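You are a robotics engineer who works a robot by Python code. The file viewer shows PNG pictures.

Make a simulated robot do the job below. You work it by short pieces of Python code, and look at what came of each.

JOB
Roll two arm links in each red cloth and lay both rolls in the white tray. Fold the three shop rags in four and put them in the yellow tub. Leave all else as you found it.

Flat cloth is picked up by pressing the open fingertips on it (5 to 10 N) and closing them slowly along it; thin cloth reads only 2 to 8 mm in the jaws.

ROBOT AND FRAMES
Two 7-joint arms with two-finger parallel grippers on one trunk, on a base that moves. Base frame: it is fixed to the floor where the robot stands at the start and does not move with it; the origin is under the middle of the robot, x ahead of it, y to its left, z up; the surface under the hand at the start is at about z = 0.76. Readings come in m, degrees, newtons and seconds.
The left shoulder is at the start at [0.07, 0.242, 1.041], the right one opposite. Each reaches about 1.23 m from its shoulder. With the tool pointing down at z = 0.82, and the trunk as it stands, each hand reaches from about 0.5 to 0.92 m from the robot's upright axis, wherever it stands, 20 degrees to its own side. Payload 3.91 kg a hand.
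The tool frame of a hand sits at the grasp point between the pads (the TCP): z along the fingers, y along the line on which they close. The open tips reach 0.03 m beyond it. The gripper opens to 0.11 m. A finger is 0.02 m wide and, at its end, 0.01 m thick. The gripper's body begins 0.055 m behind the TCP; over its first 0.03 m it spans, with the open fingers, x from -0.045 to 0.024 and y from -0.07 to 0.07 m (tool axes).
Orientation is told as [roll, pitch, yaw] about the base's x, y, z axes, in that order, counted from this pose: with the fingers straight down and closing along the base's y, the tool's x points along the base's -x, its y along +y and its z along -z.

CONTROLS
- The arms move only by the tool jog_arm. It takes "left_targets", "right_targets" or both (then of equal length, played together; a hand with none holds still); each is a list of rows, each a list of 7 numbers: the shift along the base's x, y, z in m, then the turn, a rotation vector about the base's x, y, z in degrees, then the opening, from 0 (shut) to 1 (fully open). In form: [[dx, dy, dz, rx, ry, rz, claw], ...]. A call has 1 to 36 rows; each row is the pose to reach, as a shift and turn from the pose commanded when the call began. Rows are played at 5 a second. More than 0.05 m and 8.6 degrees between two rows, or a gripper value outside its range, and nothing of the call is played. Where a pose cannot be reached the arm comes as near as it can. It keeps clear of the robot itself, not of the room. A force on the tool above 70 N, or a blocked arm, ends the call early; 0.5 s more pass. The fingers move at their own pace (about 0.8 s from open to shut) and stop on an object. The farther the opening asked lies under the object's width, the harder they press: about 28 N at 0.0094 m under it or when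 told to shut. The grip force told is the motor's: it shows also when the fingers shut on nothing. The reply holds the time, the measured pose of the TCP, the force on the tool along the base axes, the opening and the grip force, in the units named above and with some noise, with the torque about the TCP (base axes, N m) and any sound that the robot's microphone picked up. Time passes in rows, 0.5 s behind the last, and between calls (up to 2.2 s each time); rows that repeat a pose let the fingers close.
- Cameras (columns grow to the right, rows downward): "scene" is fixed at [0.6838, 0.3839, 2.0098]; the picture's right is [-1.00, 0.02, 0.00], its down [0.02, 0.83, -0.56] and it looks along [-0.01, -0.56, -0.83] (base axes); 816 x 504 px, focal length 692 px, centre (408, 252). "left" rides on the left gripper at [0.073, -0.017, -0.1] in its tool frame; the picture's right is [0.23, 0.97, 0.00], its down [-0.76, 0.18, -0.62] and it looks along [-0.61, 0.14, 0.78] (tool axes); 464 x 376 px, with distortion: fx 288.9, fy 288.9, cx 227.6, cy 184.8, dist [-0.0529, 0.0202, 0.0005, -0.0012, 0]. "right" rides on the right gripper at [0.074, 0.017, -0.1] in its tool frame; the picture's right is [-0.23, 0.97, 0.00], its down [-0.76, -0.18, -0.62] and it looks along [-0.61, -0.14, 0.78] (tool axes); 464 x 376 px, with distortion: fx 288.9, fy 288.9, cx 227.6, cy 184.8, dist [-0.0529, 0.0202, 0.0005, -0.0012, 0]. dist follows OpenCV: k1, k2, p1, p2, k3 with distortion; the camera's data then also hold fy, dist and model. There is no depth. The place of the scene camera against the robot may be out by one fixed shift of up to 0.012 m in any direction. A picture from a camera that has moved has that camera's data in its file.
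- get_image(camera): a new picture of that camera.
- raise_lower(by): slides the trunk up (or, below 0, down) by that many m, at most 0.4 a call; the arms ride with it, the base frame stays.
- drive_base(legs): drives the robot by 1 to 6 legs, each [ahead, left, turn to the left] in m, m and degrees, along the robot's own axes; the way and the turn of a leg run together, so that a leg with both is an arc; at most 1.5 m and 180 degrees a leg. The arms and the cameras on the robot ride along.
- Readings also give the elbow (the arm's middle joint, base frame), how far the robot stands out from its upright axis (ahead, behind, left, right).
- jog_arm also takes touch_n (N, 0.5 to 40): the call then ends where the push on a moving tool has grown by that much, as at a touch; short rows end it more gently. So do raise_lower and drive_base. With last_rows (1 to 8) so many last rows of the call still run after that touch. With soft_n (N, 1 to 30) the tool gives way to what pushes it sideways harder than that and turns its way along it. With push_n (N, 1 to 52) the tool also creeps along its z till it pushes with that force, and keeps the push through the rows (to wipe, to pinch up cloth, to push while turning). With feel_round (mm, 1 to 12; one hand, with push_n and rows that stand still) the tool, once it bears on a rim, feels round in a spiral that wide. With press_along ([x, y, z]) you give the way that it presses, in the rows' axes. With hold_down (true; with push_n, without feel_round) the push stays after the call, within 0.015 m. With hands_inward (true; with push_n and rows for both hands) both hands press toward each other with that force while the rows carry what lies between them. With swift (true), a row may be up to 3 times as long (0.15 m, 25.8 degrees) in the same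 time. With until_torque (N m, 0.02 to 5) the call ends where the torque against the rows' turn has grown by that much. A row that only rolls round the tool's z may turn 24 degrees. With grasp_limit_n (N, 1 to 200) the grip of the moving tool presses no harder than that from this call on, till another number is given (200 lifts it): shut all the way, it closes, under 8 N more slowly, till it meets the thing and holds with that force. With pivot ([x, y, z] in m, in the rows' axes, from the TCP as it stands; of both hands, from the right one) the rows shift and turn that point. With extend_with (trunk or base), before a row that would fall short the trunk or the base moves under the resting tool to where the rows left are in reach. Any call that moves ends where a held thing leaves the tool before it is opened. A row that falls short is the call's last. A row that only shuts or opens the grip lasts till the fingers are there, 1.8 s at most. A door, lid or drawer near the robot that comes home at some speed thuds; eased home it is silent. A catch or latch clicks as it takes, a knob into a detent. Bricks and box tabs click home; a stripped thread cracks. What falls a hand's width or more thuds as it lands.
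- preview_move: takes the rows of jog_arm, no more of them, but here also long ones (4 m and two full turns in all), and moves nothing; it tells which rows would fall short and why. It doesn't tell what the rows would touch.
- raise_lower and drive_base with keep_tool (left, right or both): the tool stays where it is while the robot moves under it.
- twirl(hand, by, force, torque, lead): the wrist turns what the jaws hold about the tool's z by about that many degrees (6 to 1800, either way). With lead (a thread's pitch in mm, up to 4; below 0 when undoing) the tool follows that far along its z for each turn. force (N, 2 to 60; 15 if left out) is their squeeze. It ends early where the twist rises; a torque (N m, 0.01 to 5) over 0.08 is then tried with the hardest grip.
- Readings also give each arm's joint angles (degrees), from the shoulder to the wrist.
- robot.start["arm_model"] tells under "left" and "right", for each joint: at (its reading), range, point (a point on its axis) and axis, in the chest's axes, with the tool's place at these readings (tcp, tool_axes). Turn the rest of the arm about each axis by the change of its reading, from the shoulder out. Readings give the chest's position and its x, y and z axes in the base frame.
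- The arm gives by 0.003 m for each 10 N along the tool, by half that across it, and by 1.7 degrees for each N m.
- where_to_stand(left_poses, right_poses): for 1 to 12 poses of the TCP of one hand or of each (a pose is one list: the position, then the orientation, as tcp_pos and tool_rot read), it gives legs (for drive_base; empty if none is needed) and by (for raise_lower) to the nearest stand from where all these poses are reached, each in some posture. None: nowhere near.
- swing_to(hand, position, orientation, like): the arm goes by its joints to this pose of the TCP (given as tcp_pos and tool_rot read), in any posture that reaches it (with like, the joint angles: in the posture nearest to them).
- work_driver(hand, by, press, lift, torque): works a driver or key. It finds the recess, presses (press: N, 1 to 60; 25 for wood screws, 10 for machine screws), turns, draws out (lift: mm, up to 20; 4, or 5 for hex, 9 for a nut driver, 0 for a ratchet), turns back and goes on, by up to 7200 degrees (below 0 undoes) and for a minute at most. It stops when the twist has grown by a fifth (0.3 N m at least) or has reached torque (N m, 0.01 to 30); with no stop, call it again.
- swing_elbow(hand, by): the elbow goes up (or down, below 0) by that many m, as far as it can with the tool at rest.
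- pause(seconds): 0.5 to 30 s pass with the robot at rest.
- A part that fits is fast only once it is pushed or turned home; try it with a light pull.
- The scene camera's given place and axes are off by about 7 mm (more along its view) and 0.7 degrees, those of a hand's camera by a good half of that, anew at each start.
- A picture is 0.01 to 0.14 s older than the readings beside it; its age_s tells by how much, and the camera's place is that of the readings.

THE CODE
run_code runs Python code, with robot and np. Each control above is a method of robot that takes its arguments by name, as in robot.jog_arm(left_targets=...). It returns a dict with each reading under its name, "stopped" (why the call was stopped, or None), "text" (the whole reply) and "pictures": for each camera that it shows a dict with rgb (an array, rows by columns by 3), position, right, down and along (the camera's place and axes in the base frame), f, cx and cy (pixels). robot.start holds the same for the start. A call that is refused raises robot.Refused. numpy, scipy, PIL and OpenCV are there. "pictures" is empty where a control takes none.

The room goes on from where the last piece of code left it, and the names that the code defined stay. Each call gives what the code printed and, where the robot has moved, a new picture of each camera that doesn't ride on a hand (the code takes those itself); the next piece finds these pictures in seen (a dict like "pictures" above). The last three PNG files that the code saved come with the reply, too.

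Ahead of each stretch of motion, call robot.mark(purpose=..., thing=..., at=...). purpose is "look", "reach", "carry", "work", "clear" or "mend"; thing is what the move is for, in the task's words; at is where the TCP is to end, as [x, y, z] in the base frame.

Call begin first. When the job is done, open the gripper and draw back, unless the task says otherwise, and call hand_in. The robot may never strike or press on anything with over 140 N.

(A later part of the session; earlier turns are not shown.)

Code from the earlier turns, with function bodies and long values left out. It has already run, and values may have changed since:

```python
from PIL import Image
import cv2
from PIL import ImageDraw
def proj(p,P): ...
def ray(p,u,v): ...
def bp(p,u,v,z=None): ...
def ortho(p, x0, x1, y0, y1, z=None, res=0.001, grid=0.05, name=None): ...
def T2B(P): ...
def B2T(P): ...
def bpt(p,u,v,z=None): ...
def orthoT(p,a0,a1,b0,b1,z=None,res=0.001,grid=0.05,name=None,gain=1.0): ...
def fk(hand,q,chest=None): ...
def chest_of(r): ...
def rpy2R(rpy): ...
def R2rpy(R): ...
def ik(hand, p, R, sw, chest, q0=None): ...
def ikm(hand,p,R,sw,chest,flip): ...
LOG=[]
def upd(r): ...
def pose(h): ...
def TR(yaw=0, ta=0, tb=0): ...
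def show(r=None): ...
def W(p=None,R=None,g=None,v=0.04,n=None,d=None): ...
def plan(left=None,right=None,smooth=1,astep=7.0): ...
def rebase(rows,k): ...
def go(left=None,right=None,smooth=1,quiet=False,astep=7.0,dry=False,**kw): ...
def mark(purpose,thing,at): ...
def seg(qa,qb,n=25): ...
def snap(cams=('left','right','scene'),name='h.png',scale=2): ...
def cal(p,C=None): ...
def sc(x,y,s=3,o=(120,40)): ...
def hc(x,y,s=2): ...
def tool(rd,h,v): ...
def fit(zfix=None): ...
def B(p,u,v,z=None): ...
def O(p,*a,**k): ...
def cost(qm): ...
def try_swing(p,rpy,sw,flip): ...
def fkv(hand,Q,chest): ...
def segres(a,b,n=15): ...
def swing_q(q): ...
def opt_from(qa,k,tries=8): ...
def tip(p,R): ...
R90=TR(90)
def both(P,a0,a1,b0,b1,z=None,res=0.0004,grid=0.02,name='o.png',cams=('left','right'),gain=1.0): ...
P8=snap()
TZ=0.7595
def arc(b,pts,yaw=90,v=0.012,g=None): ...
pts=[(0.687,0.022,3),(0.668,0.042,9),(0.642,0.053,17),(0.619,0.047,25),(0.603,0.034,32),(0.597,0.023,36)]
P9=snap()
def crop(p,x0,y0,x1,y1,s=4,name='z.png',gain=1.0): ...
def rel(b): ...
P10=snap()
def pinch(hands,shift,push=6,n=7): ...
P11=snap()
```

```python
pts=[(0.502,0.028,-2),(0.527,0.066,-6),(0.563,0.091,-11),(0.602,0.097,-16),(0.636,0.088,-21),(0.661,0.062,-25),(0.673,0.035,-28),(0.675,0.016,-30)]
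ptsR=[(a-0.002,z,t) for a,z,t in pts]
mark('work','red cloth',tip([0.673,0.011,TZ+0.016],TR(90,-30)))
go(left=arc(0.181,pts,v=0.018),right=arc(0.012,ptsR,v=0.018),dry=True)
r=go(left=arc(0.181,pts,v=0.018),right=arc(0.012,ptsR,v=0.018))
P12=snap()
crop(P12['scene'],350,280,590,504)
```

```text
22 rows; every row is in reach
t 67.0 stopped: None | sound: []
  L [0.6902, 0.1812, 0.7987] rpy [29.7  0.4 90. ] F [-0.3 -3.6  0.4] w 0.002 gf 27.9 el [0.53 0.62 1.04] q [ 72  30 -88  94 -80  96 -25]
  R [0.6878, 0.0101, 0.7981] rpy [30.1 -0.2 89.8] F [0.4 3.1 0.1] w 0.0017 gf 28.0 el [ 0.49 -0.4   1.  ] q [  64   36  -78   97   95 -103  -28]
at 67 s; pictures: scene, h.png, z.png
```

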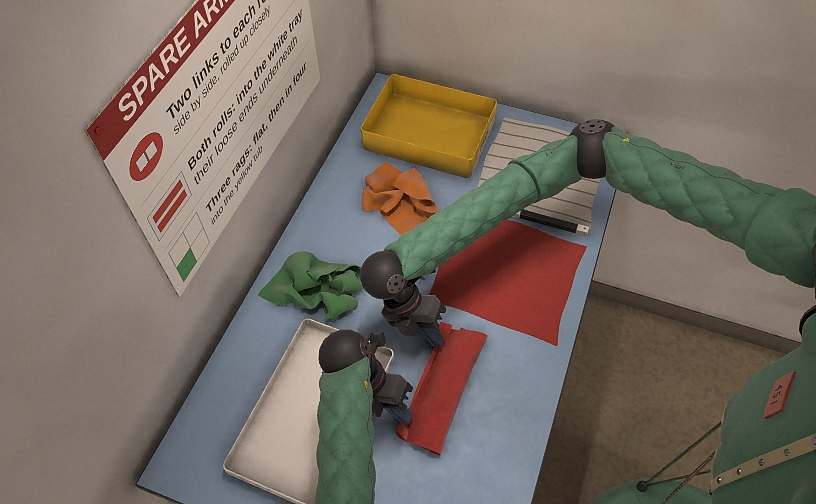

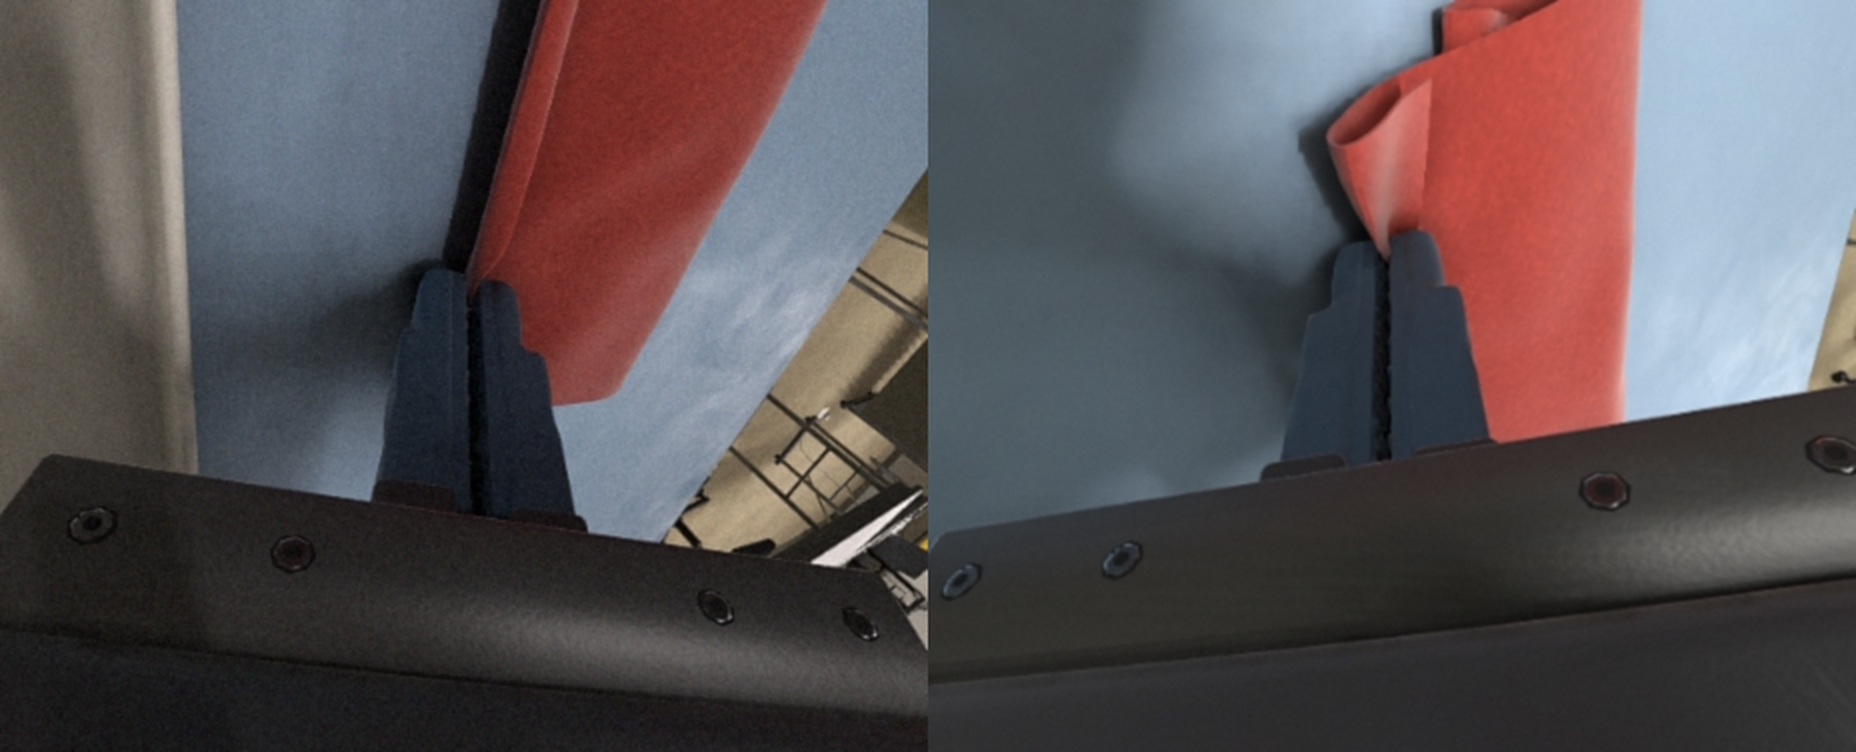

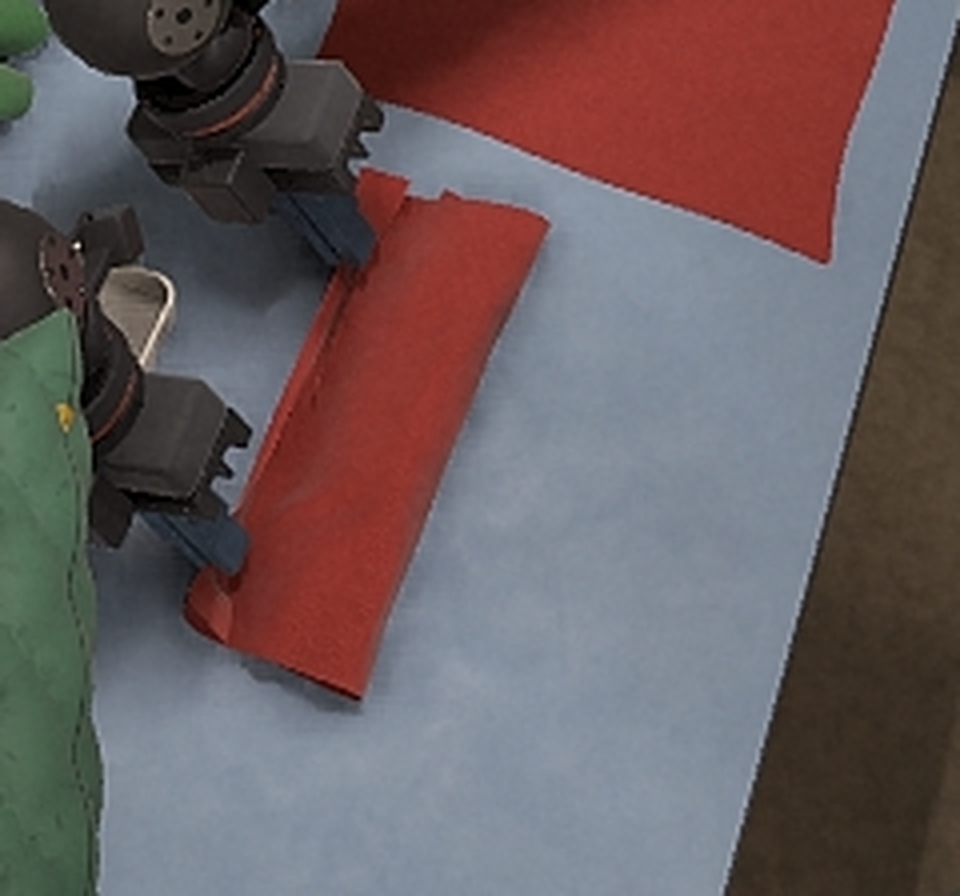

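```python
def rel2(b): return [W(d=[0,0,0.003],g=0.031,n=4),W(tip([0.703,b,TZ+0.021],TR(90,-27)),TR(90,-27),v=0.012),W(tip([0.712,b,TZ+0.055],TR(90,-15)),TR(90,-15),v=0.02)]
mark('reach','roll',[0.635,0.105,0.885])
r=go(left=rel2(0.181)+[W([0.635,0.105,0.885],R90,0.075,v=0.025)],right=rel2(0.011)+[W([0.69,-0.085,0.89],TR(90,0,8),0.036,v=0.025)])
P13=snap()
crop(P13['scene'],350,280,590,504)
both(P13,0.54,0.76,-0.06,0.26,z=TZ+0.002)
```

```text
t 76.1 stopped: None | sound: []
  L [0.6351, 0.1046, 0.8856] rpy [ 0.  -0.2 90.2] F [-0.1  0.2  0. ] w 0.0752 gf 0.2 el [0.55 0.6  1.09] q [  78   29  -89  114 -102   90   -4]
  R [0.6901, -0.0854, 0.8906] rpy [-0.  -7.6 90.2] F [ 0.2 -0.1  0. ] w 0.0366 gf 0.2 el [ 0.4  -0.52  1.06] q [ 66  53 -73 115  80 -87 -30]
at 76 s; pictures: scene, h.png, z.png, o.png
```

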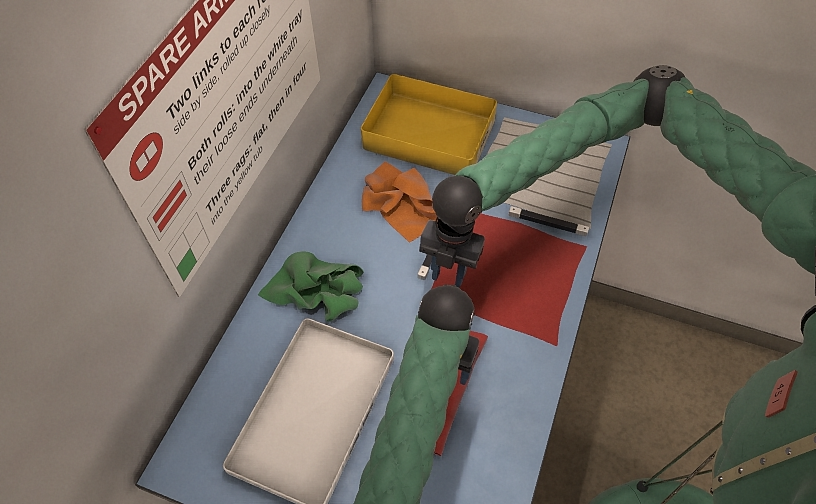

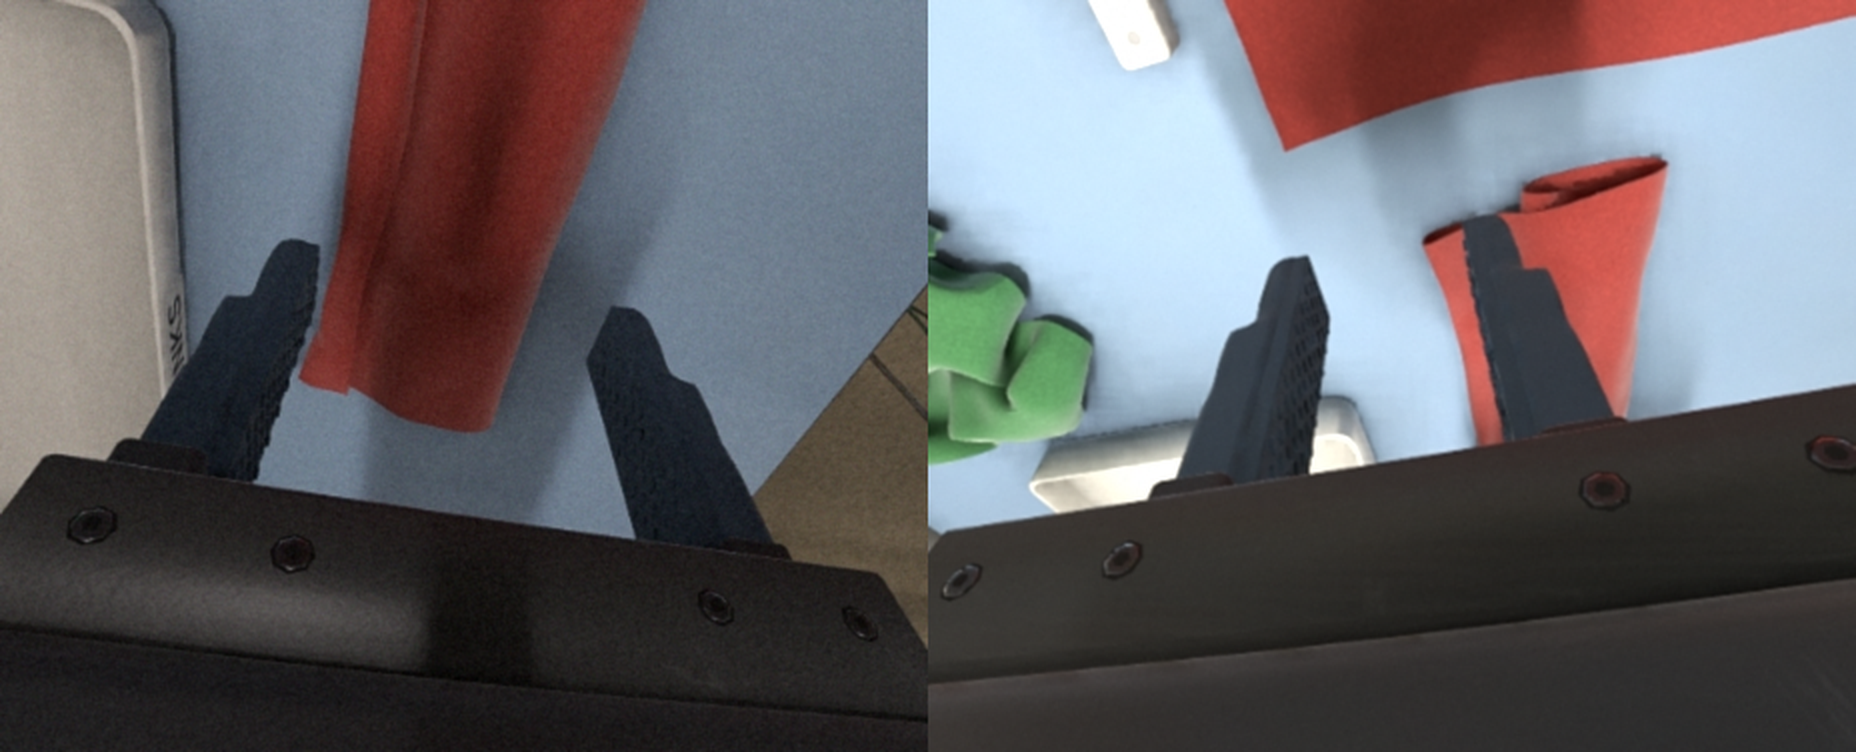

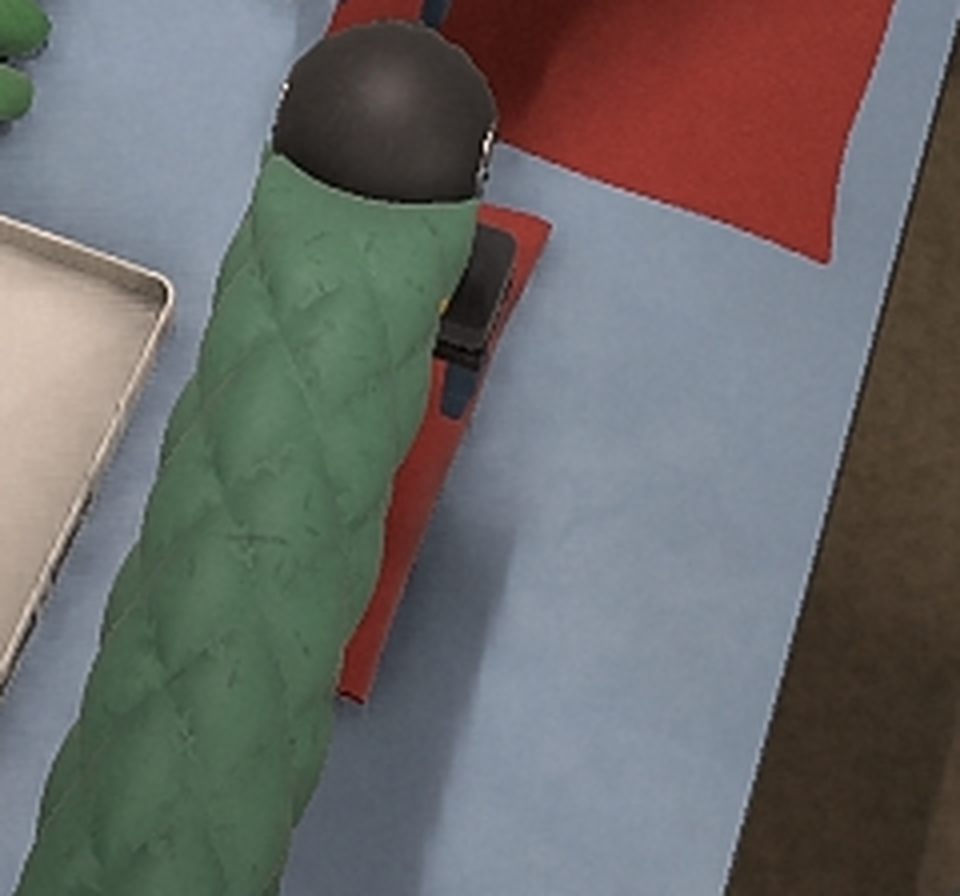

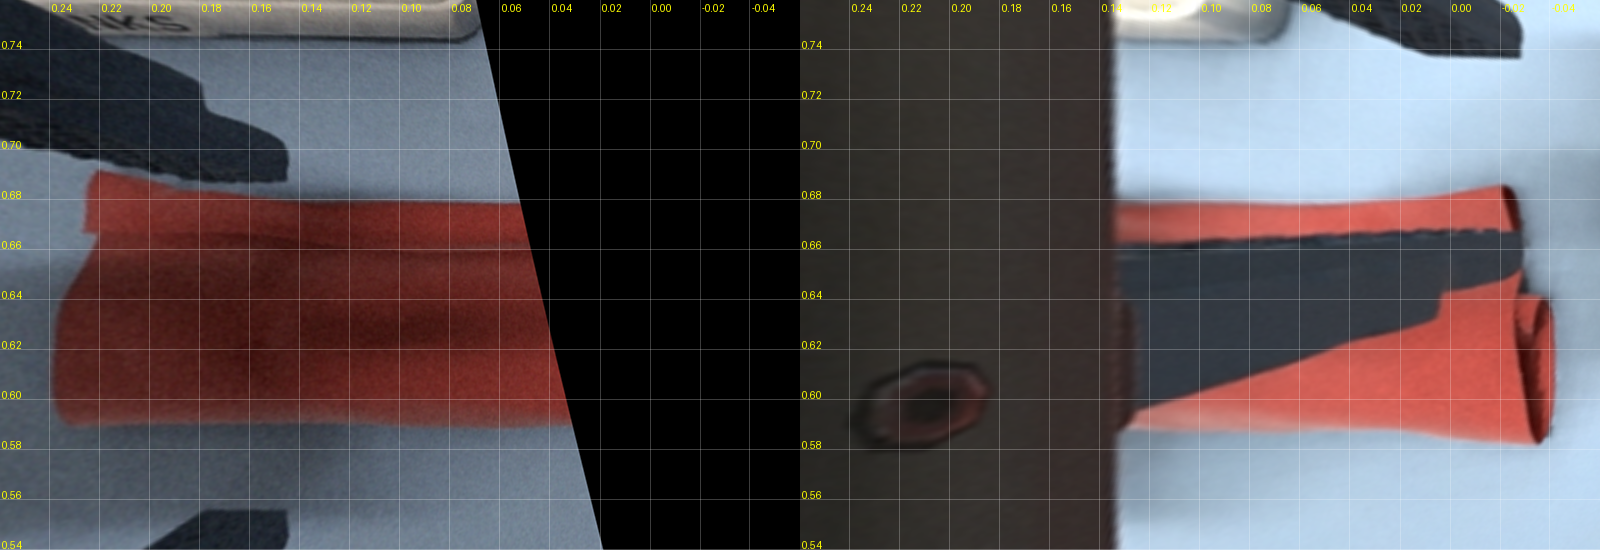

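```python
mark('reach','roll',[0.6145,0.098,TZ+0.035])
r=go(left=[W([0.6145,0.098,0.83],R90,0.066,v=0.025),W([0.6145,0.098,TZ+0.0355],v=0.01),W(n=1),W(g=0.02,n=6),W(n=2)])
P14=snap(name='h0.png')
if 0.03<r['left_grip_width']<0.052:
    mark('carry','roll',[0.66,0.12,0.875])
    r=go(left=[W(d=[0.004,0,0.04],v=0.012),W([0.66,0.12,0.875],v=0.018)])
    P15=snap()
    crop(P15['scene'],350,280,590,504)
```

```text
t 85.2 stopped: None | sound: []
  L [0.6122, 0.0978, 0.7976] rpy [ 0.4 -0.2 90. ] F [-7.9  0.2  9.2] w 0.036 gf 22.9 el [0.54 0.59 1.04] q [  73   28  -94  113 -108   86   -3]
  R [0.6899, -0.0851, 0.8905] rpy [ 0.  -7.6 90.3] F [ 0.1  0.4 -0.1] w 0.0366 gf 0.0 el [ 0.4  -0.52  1.06] q [ 66  53 -73 115  80 -87 -31]
t 87.7 stopped: None | sound: []
  L [0.6619, 0.1206, 0.8724] rpy [ 0.  -0.3 90.2] F [-0.3  0.1 -0.9] w 0.0337 gf 24.5 el [0.55 0.61 1.09] q [  78   30  -89  112 -102   89   -8]
  R [0.6903, -0.0855, 0.8904] rpy [ 0.  -7.6 90.3] F [ 0.  -0.1  0.1] w 0.0366 gf 0.1 el [ 0.4  -0.52  1.06] q [ 66  53 -73 115  80 -87 -30]
at 88 s; pictures: scene, h0.png, h.png, z.png
```

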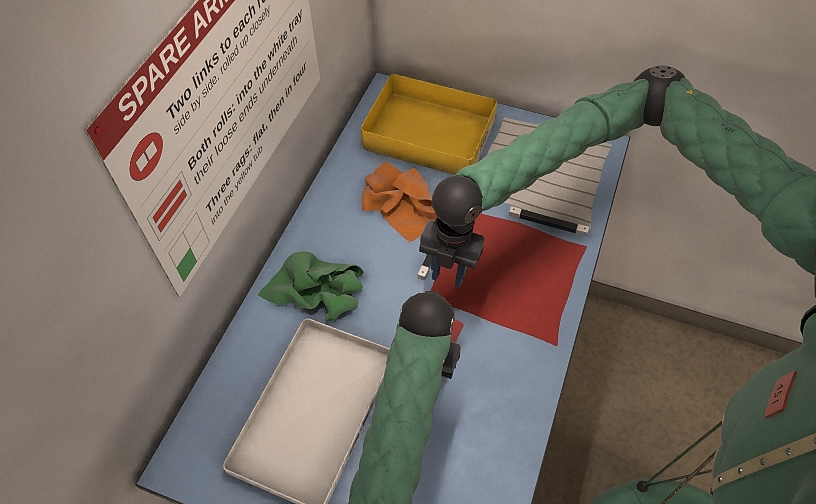

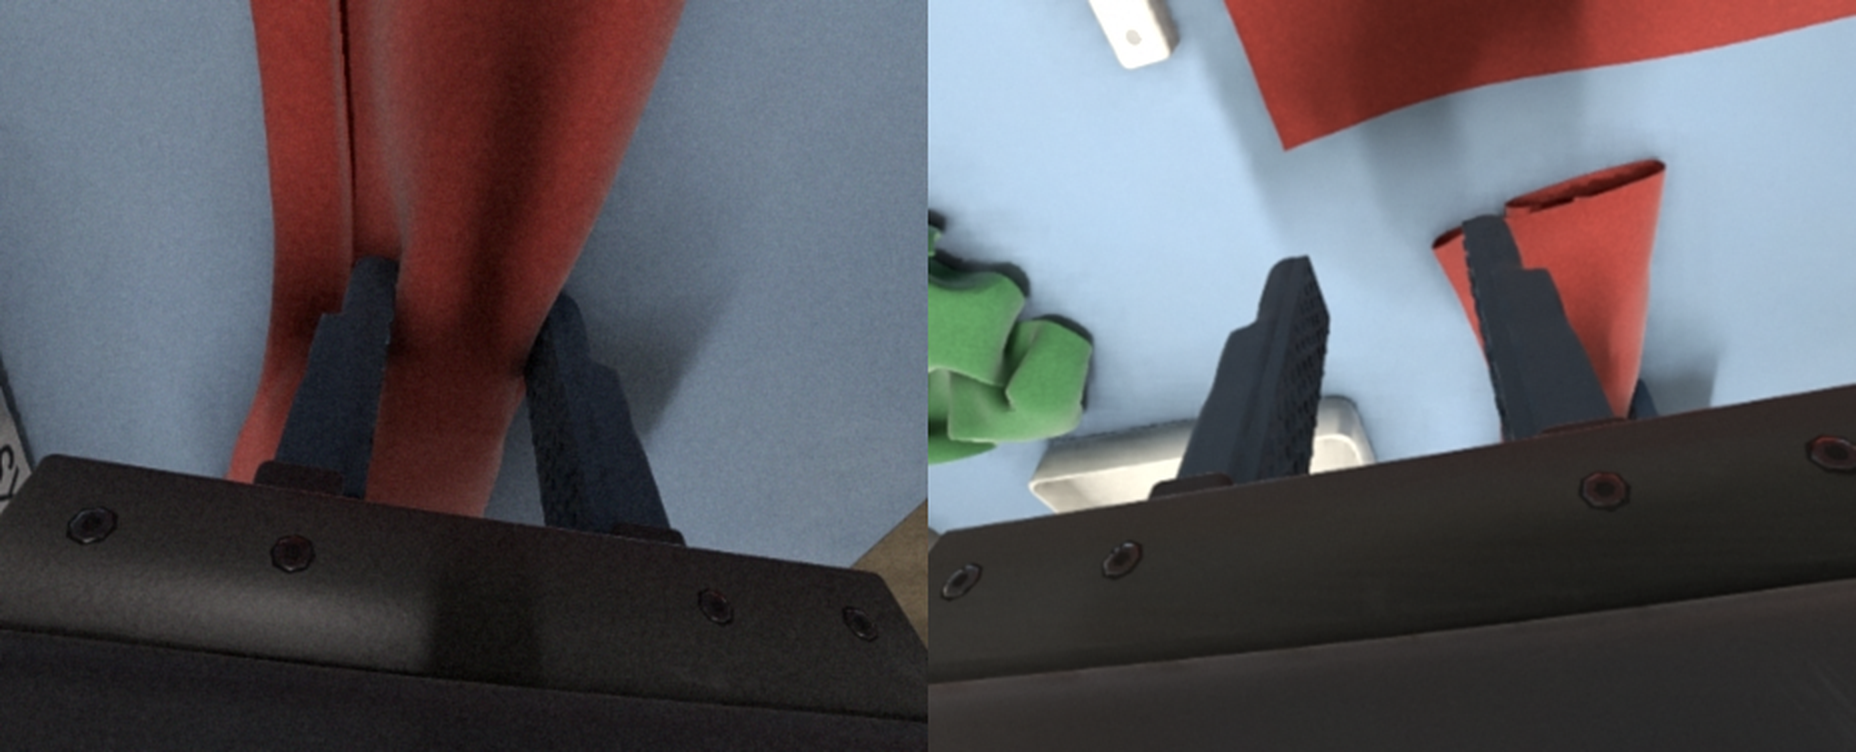

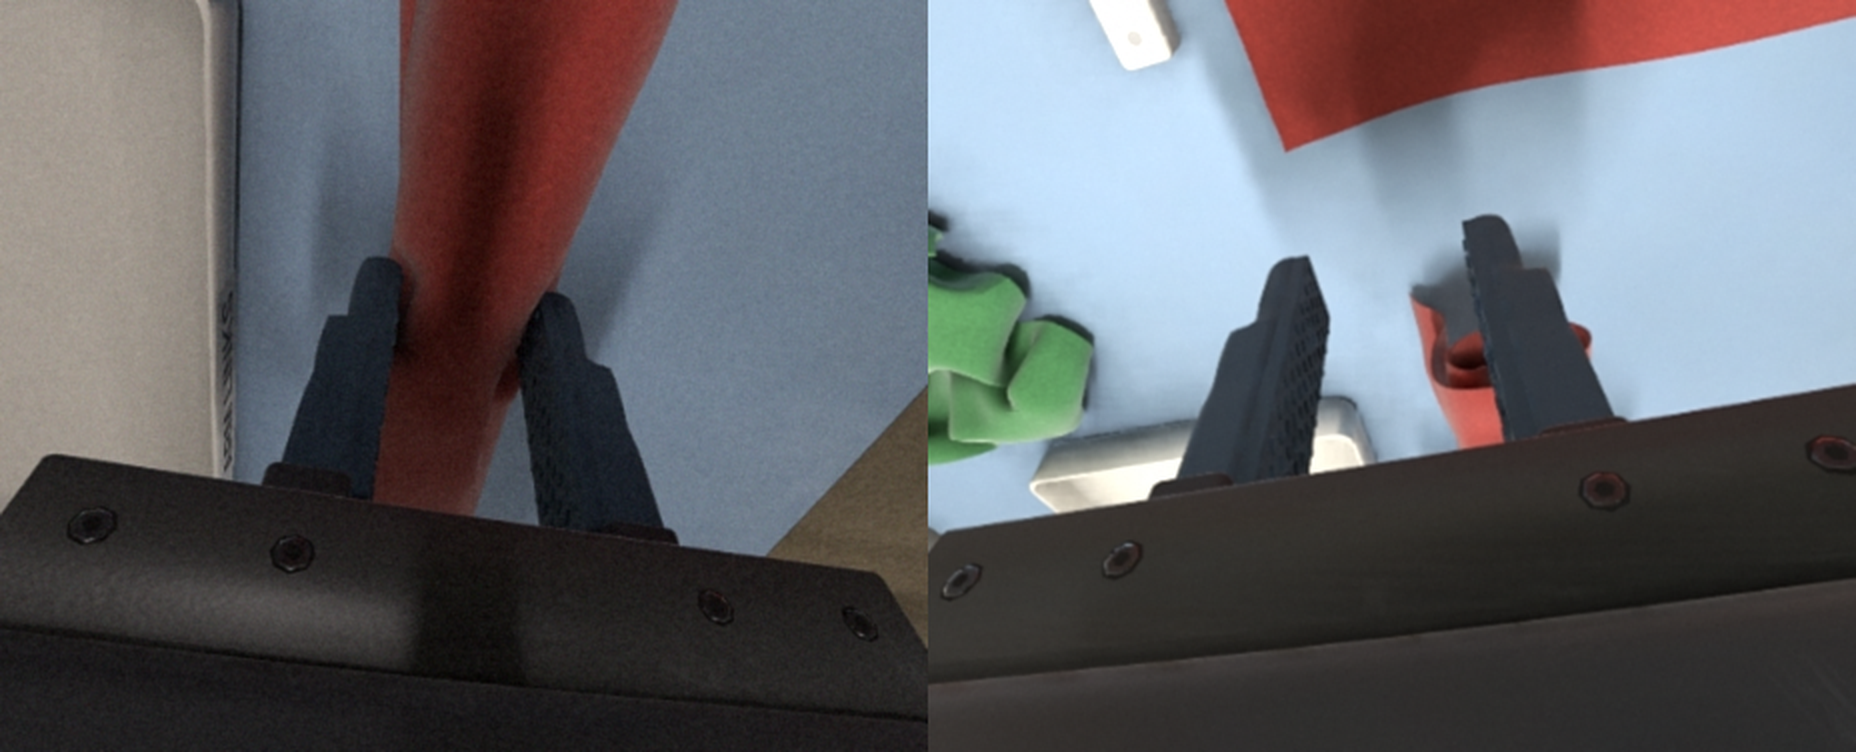

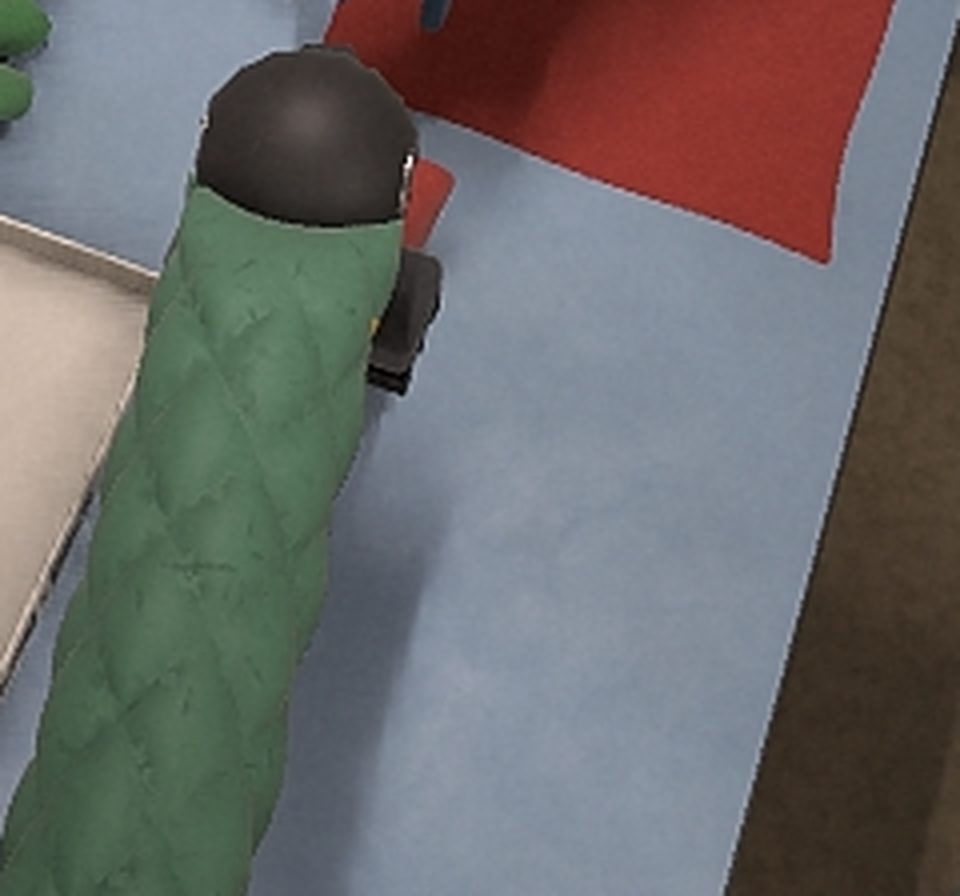

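```python
def endview(p,b,a0,a1,z0,z1,res=0.0002,name='z.png',grid=0.01):
    p=cal(p); As=np.arange(a1,a0,-res); Zs=np.arange(z1,z0,-res); Z,A_=np.meshgrid(Zs,As,indexing='ij')
    uv=proj(p,T2B(np.stack([A_,np.full_like(A_,b),Z+TZ],-1))).astype(np.float32)
    I=Image.fromarray(cv2.remap(p['rgb'],uv[...,0],uv[...,1],cv2.INTER_CUBIC)); D=ImageDraw.Draw(I,'RGBA')
    for z in np.arange(np.ceil(z0/grid)*grid,z1,grid):
        r=(z1-z)/res; D.line([(0,r),(len(As),r)],fill=(255,255,255,60)); D.text((2,r-11),'%.2f'%z,fill=(0,0,0,255))
    for a in np.arange(np.ceil(a0/grid)*grid,a1,grid):
        c=(a1-a)/res; D.line([(c,0),(c,len(Zs))],fill=(255,255,255,60)); D.text((c+2,2),'%.2f'%a,fill=(0,0,0,255))
    I.save(name)
endview(P15['right'],-0.005,0.6,0.74,-0.01,0.14)
crop(P15['right'],220,120,350,240,s=8,name='r.png')
```

```text
at 88 s; pictures: z.png, r.png
```

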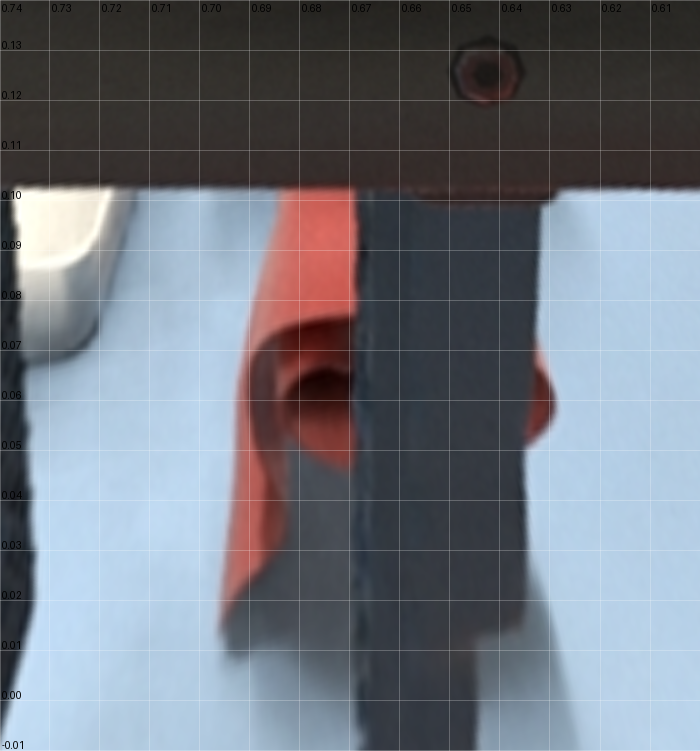

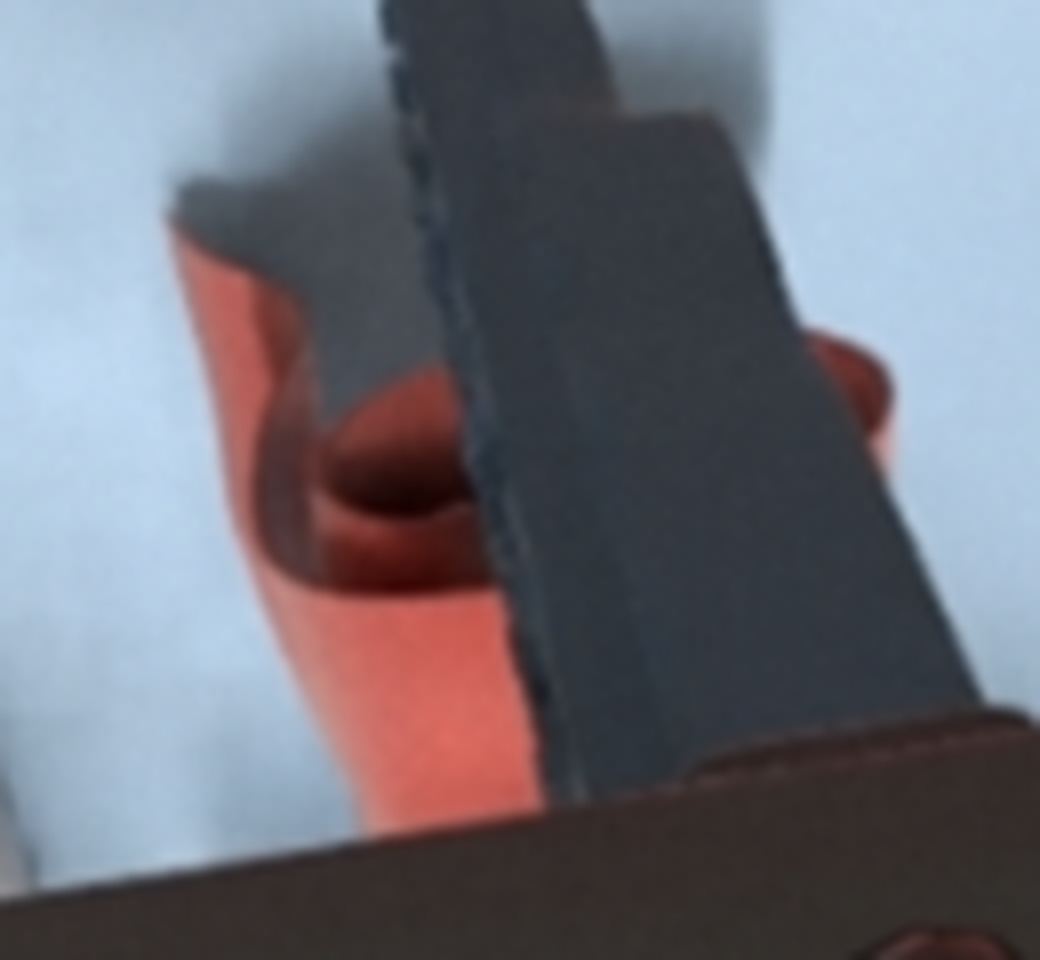

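```python
mark('carry','roll',[0.888,0.233,0.80])
r=go(left=[W([0.68,0.20,0.862],v=0.03),W([0.705,0.233,0.84],v=0.025),W([0.735,0.233,0.835],v=0.018),W([0.792,0.233,0.834],v=0.016),W([0.83,0.233,0.817],v=0.012),W([0.865,0.233,0.808],v=0.012),W([0.886,0.233,0.806],v=0.01)])
P16=snap(name='h0.png')
r=go(left=[W(d=[0.001,0,-0.012],v=0.002)],smooth=0,touch_n=3)
P17=snap()
crop(P17['scene'],200,280,440,504)
```

```text
t 92.7 stopped: None | sound: []
  L [0.8854, 0.2322, 0.81] rpy [ 0.3 -0.1 90.2] F [-6.4  0.  10.5] w 0.033 gf 23.3 el [0.55 0.6  1.08] q [  77   29  -89   81 -101   83  -37]
  R [0.6902, -0.0855, 0.8903] rpy [ 0.  -7.6 90.3] F [0.  0.  0.1] w 0.0366 gf 0.2 el [ 0.4  -0.52  1.06] q [ 66  53 -73 115  80 -87 -31]
t 95.0 stopped: stopped in row 3 (left hand): the force on the tool changed by as much as was asked; the commanded pose now lies on the row's line, as far along as the tool got | sound: []
  L [0.8865, 0.2329, 0.8099] rpy [ 0.  -0.1 90.1] F [-0.6 -0.7  1.4] w 0.0333 gf 23.7 el [0.55 0.61 1.08] q [  77   29  -89   81 -101   83  -37]
  R [0.691, -0.0855, 0.8901] rpy [ 0.1 -7.6 90.1] F [-0.1 -0.   0.1] w 0.0366 gf 0.1 el [ 0.4  -0.52  1.06] q [ 66  53 -73 115  80 -88 -30]
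at 95 s; pictures: scene, h0.png, h.png, z.png
```

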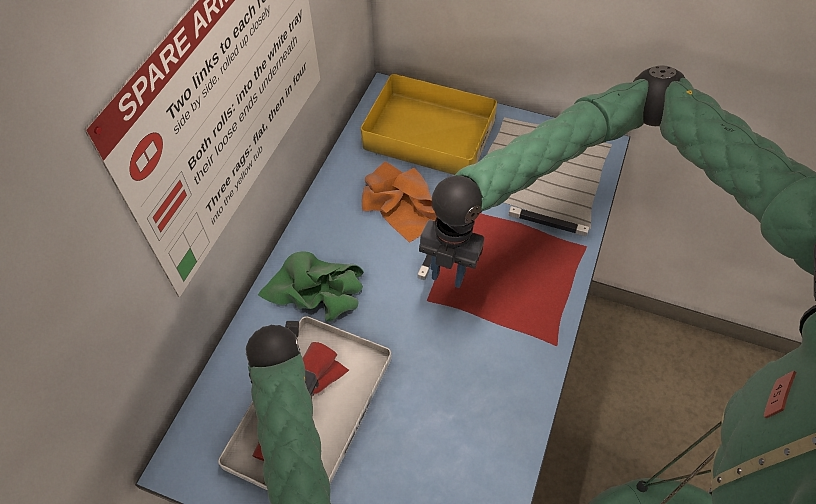

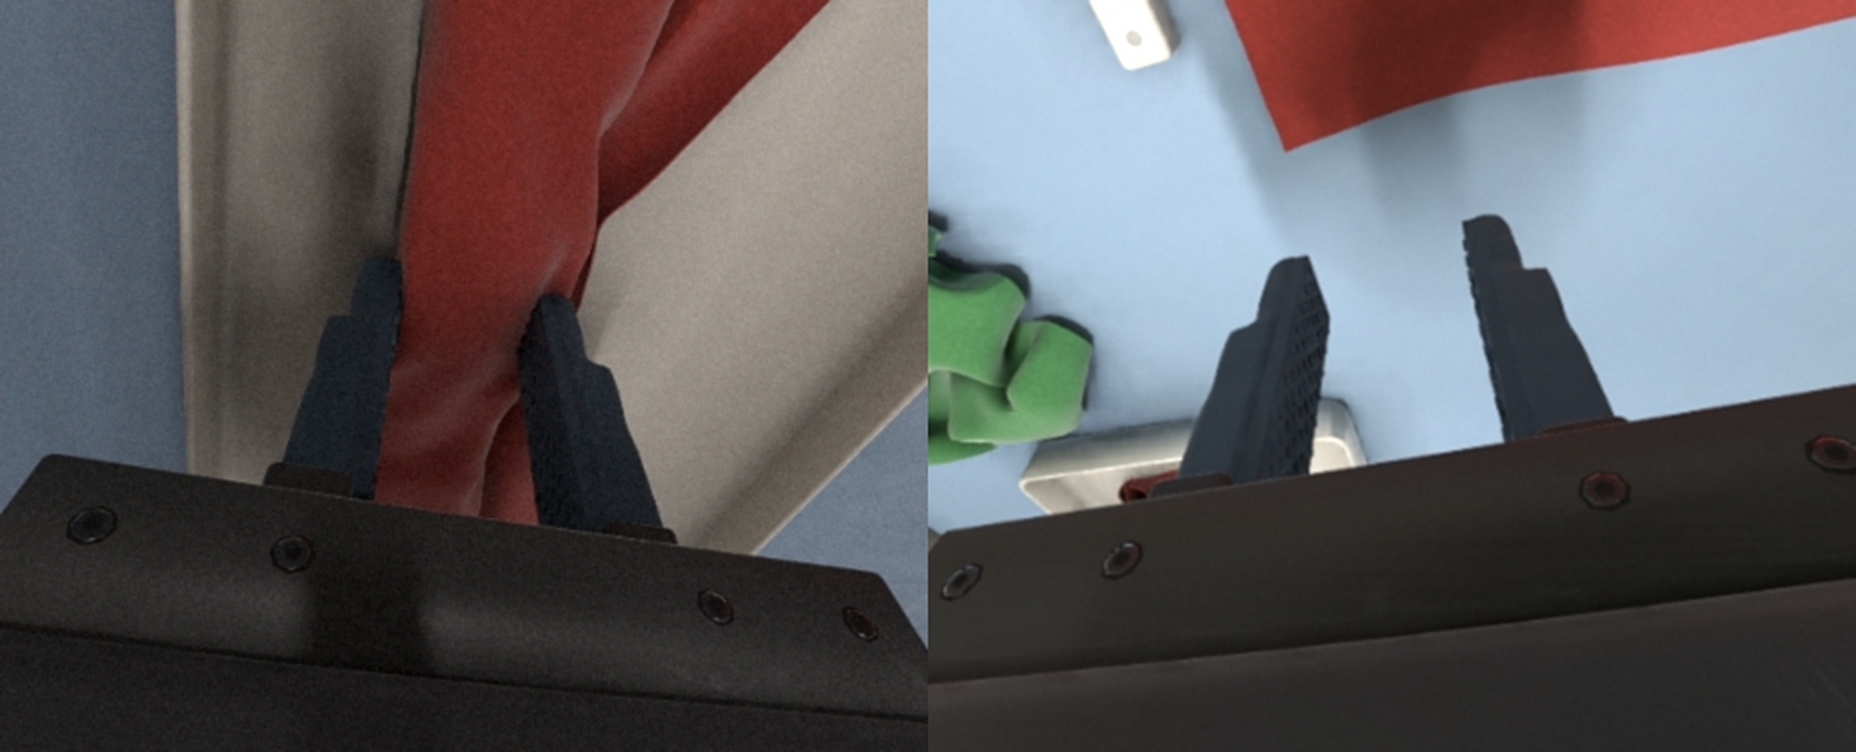

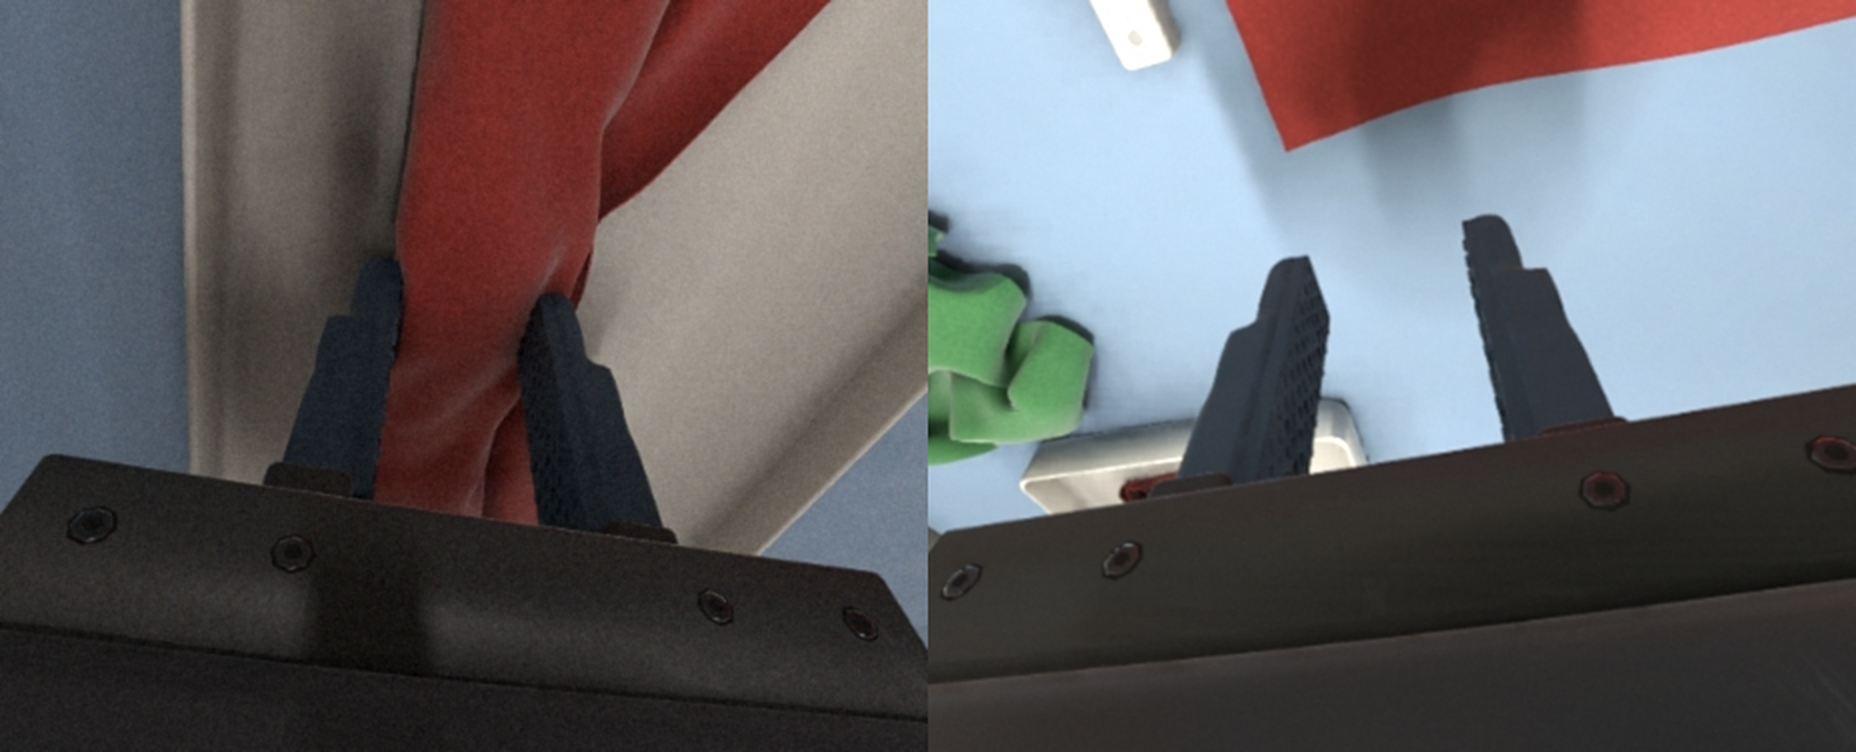

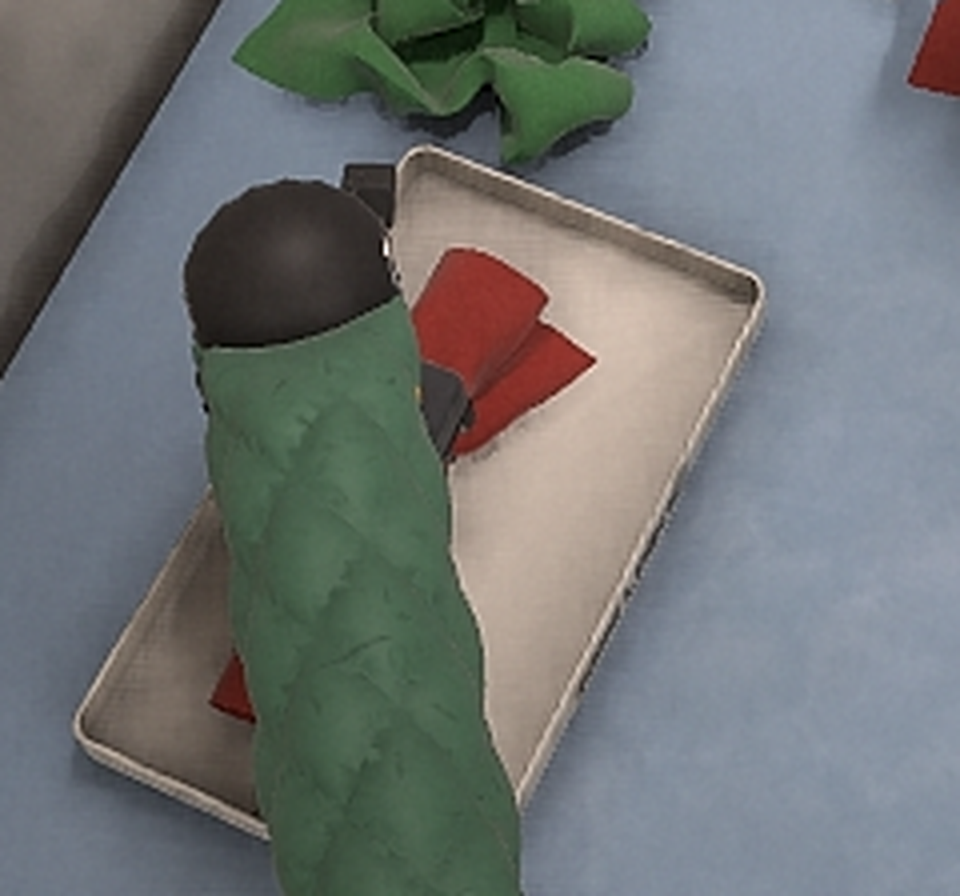

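```python
for l in LOG[-5:]: print(l['time'],B2T(l['left_tcp_pos']),B2T(l['left_force']),B2T(l['left_torque']),l['left_grip_width'])
both(P17,0.74,0.98,0.04,0.42,z=TZ+0.006,cams=('left','scene'),res=0.0005)
both(P15,0.56,0.76,-0.04,0.30,z=TZ+0.085,cams=('left','scene'),res=0.0005,name='o2.png')
```

```text
76.1 [0.635 0.105 0.886] [-0.074  0.186  0.   ] [-0.019 -0.007  0.   ] 0.0752
85.2 [0.612 0.098 0.798] [-7.929  0.16   9.2  ] [-0.019  0.262 -0.03 ] 0.036
87.7 [0.662 0.121 0.872] [-0.26   0.111 -0.9  ] [-0.026 -0.043 -0.01 ] 0.0337
92.7 [0.885 0.232 0.81 ] [-6.369  0.032 10.5  ] [-0.004  0.171  0.03 ] 0.033
95.0 [0.887 0.233 0.81 ] [-0.594 -0.669  1.4  ] [-0.02 -0.03 -0.01] 0.0333
at 95 s; pictures: o.png, o2.png
```

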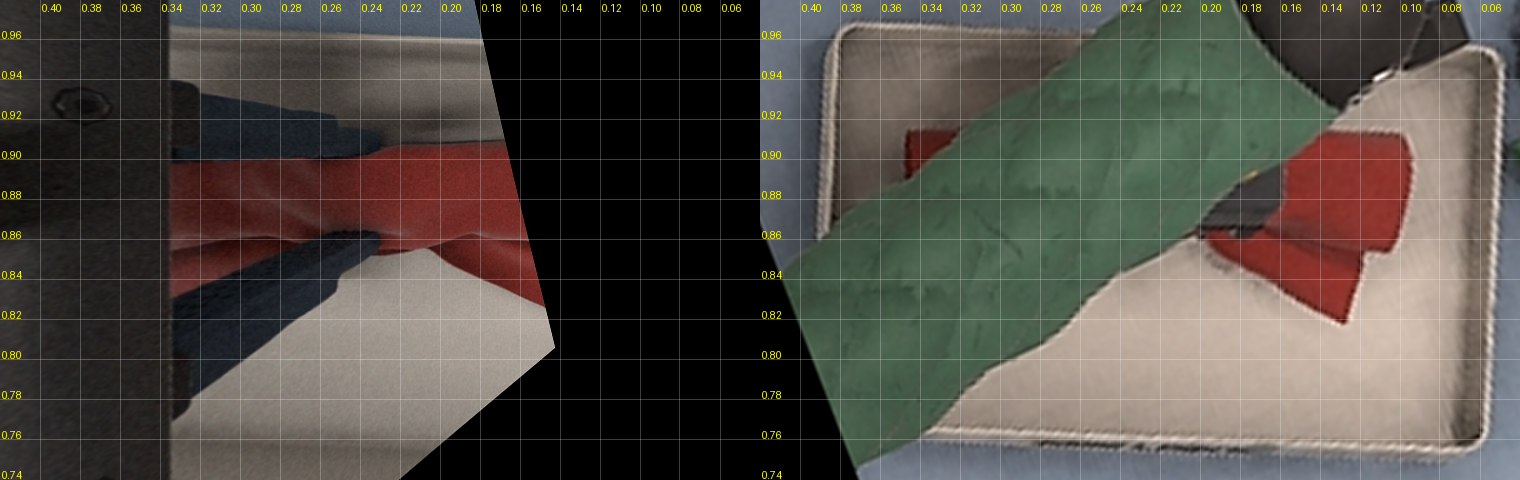

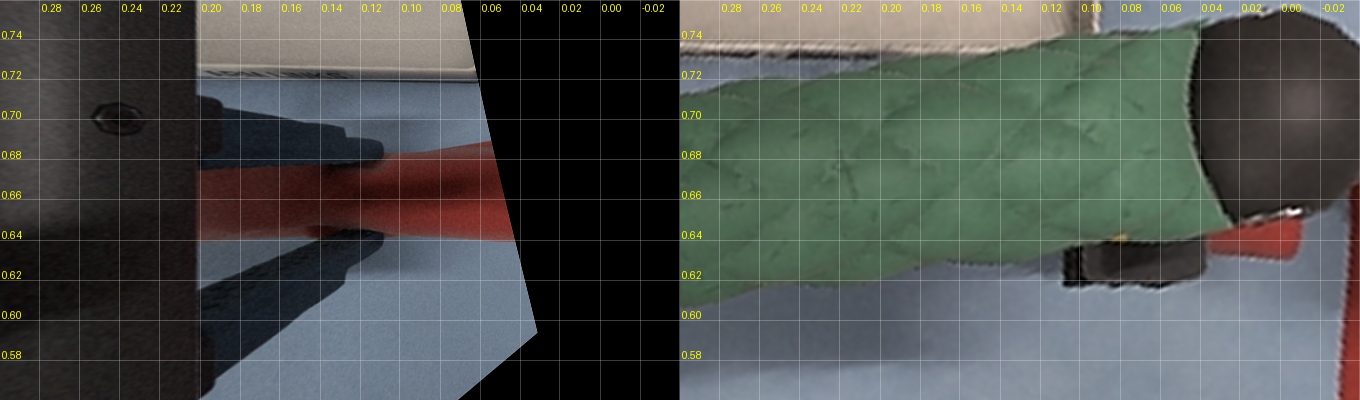

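```python
mark('mend','roll',[0.86,0.233,0.885])
wl=[W([0.880,0.233,0.845],v=0.012),W([0.86,0.233,0.885],v=0.012)]
wr=[W([0.69,0.0,0.885],TR(55,15,4),0.08),W([0.69,0.13,0.865],TR(18,35),0.11)]
go(left=wl,right=wr,dry=True)
r=go(left=wl,right=wr)
P18=snap()
crop(P18['right'],0,0,464,260,s=4,name='r.png')
```

```text
13 rows; every row is in reach
t 98.8 stopped: None | sound: []
  L [0.8593, 0.2331, 0.8845] rpy [ 0.  -0.2 90.2] F [-0.1  0.1 -0.7] w 0.033 gf 23.7 el [0.54 0.63 1.11] q [ 80  32 -87  88 -99  87 -33]
  R [0.6899, 0.1301, 0.8658] rpy [-12.6 -32.8  21.8] F [0.1 0.2 0.2] w 0.1099 gf 0.1 el [ 0.48 -0.35  0.94] q [ 58  30 -74 121  29 -96  60]
at 99 s; pictures: scene, h.png, r.png
```

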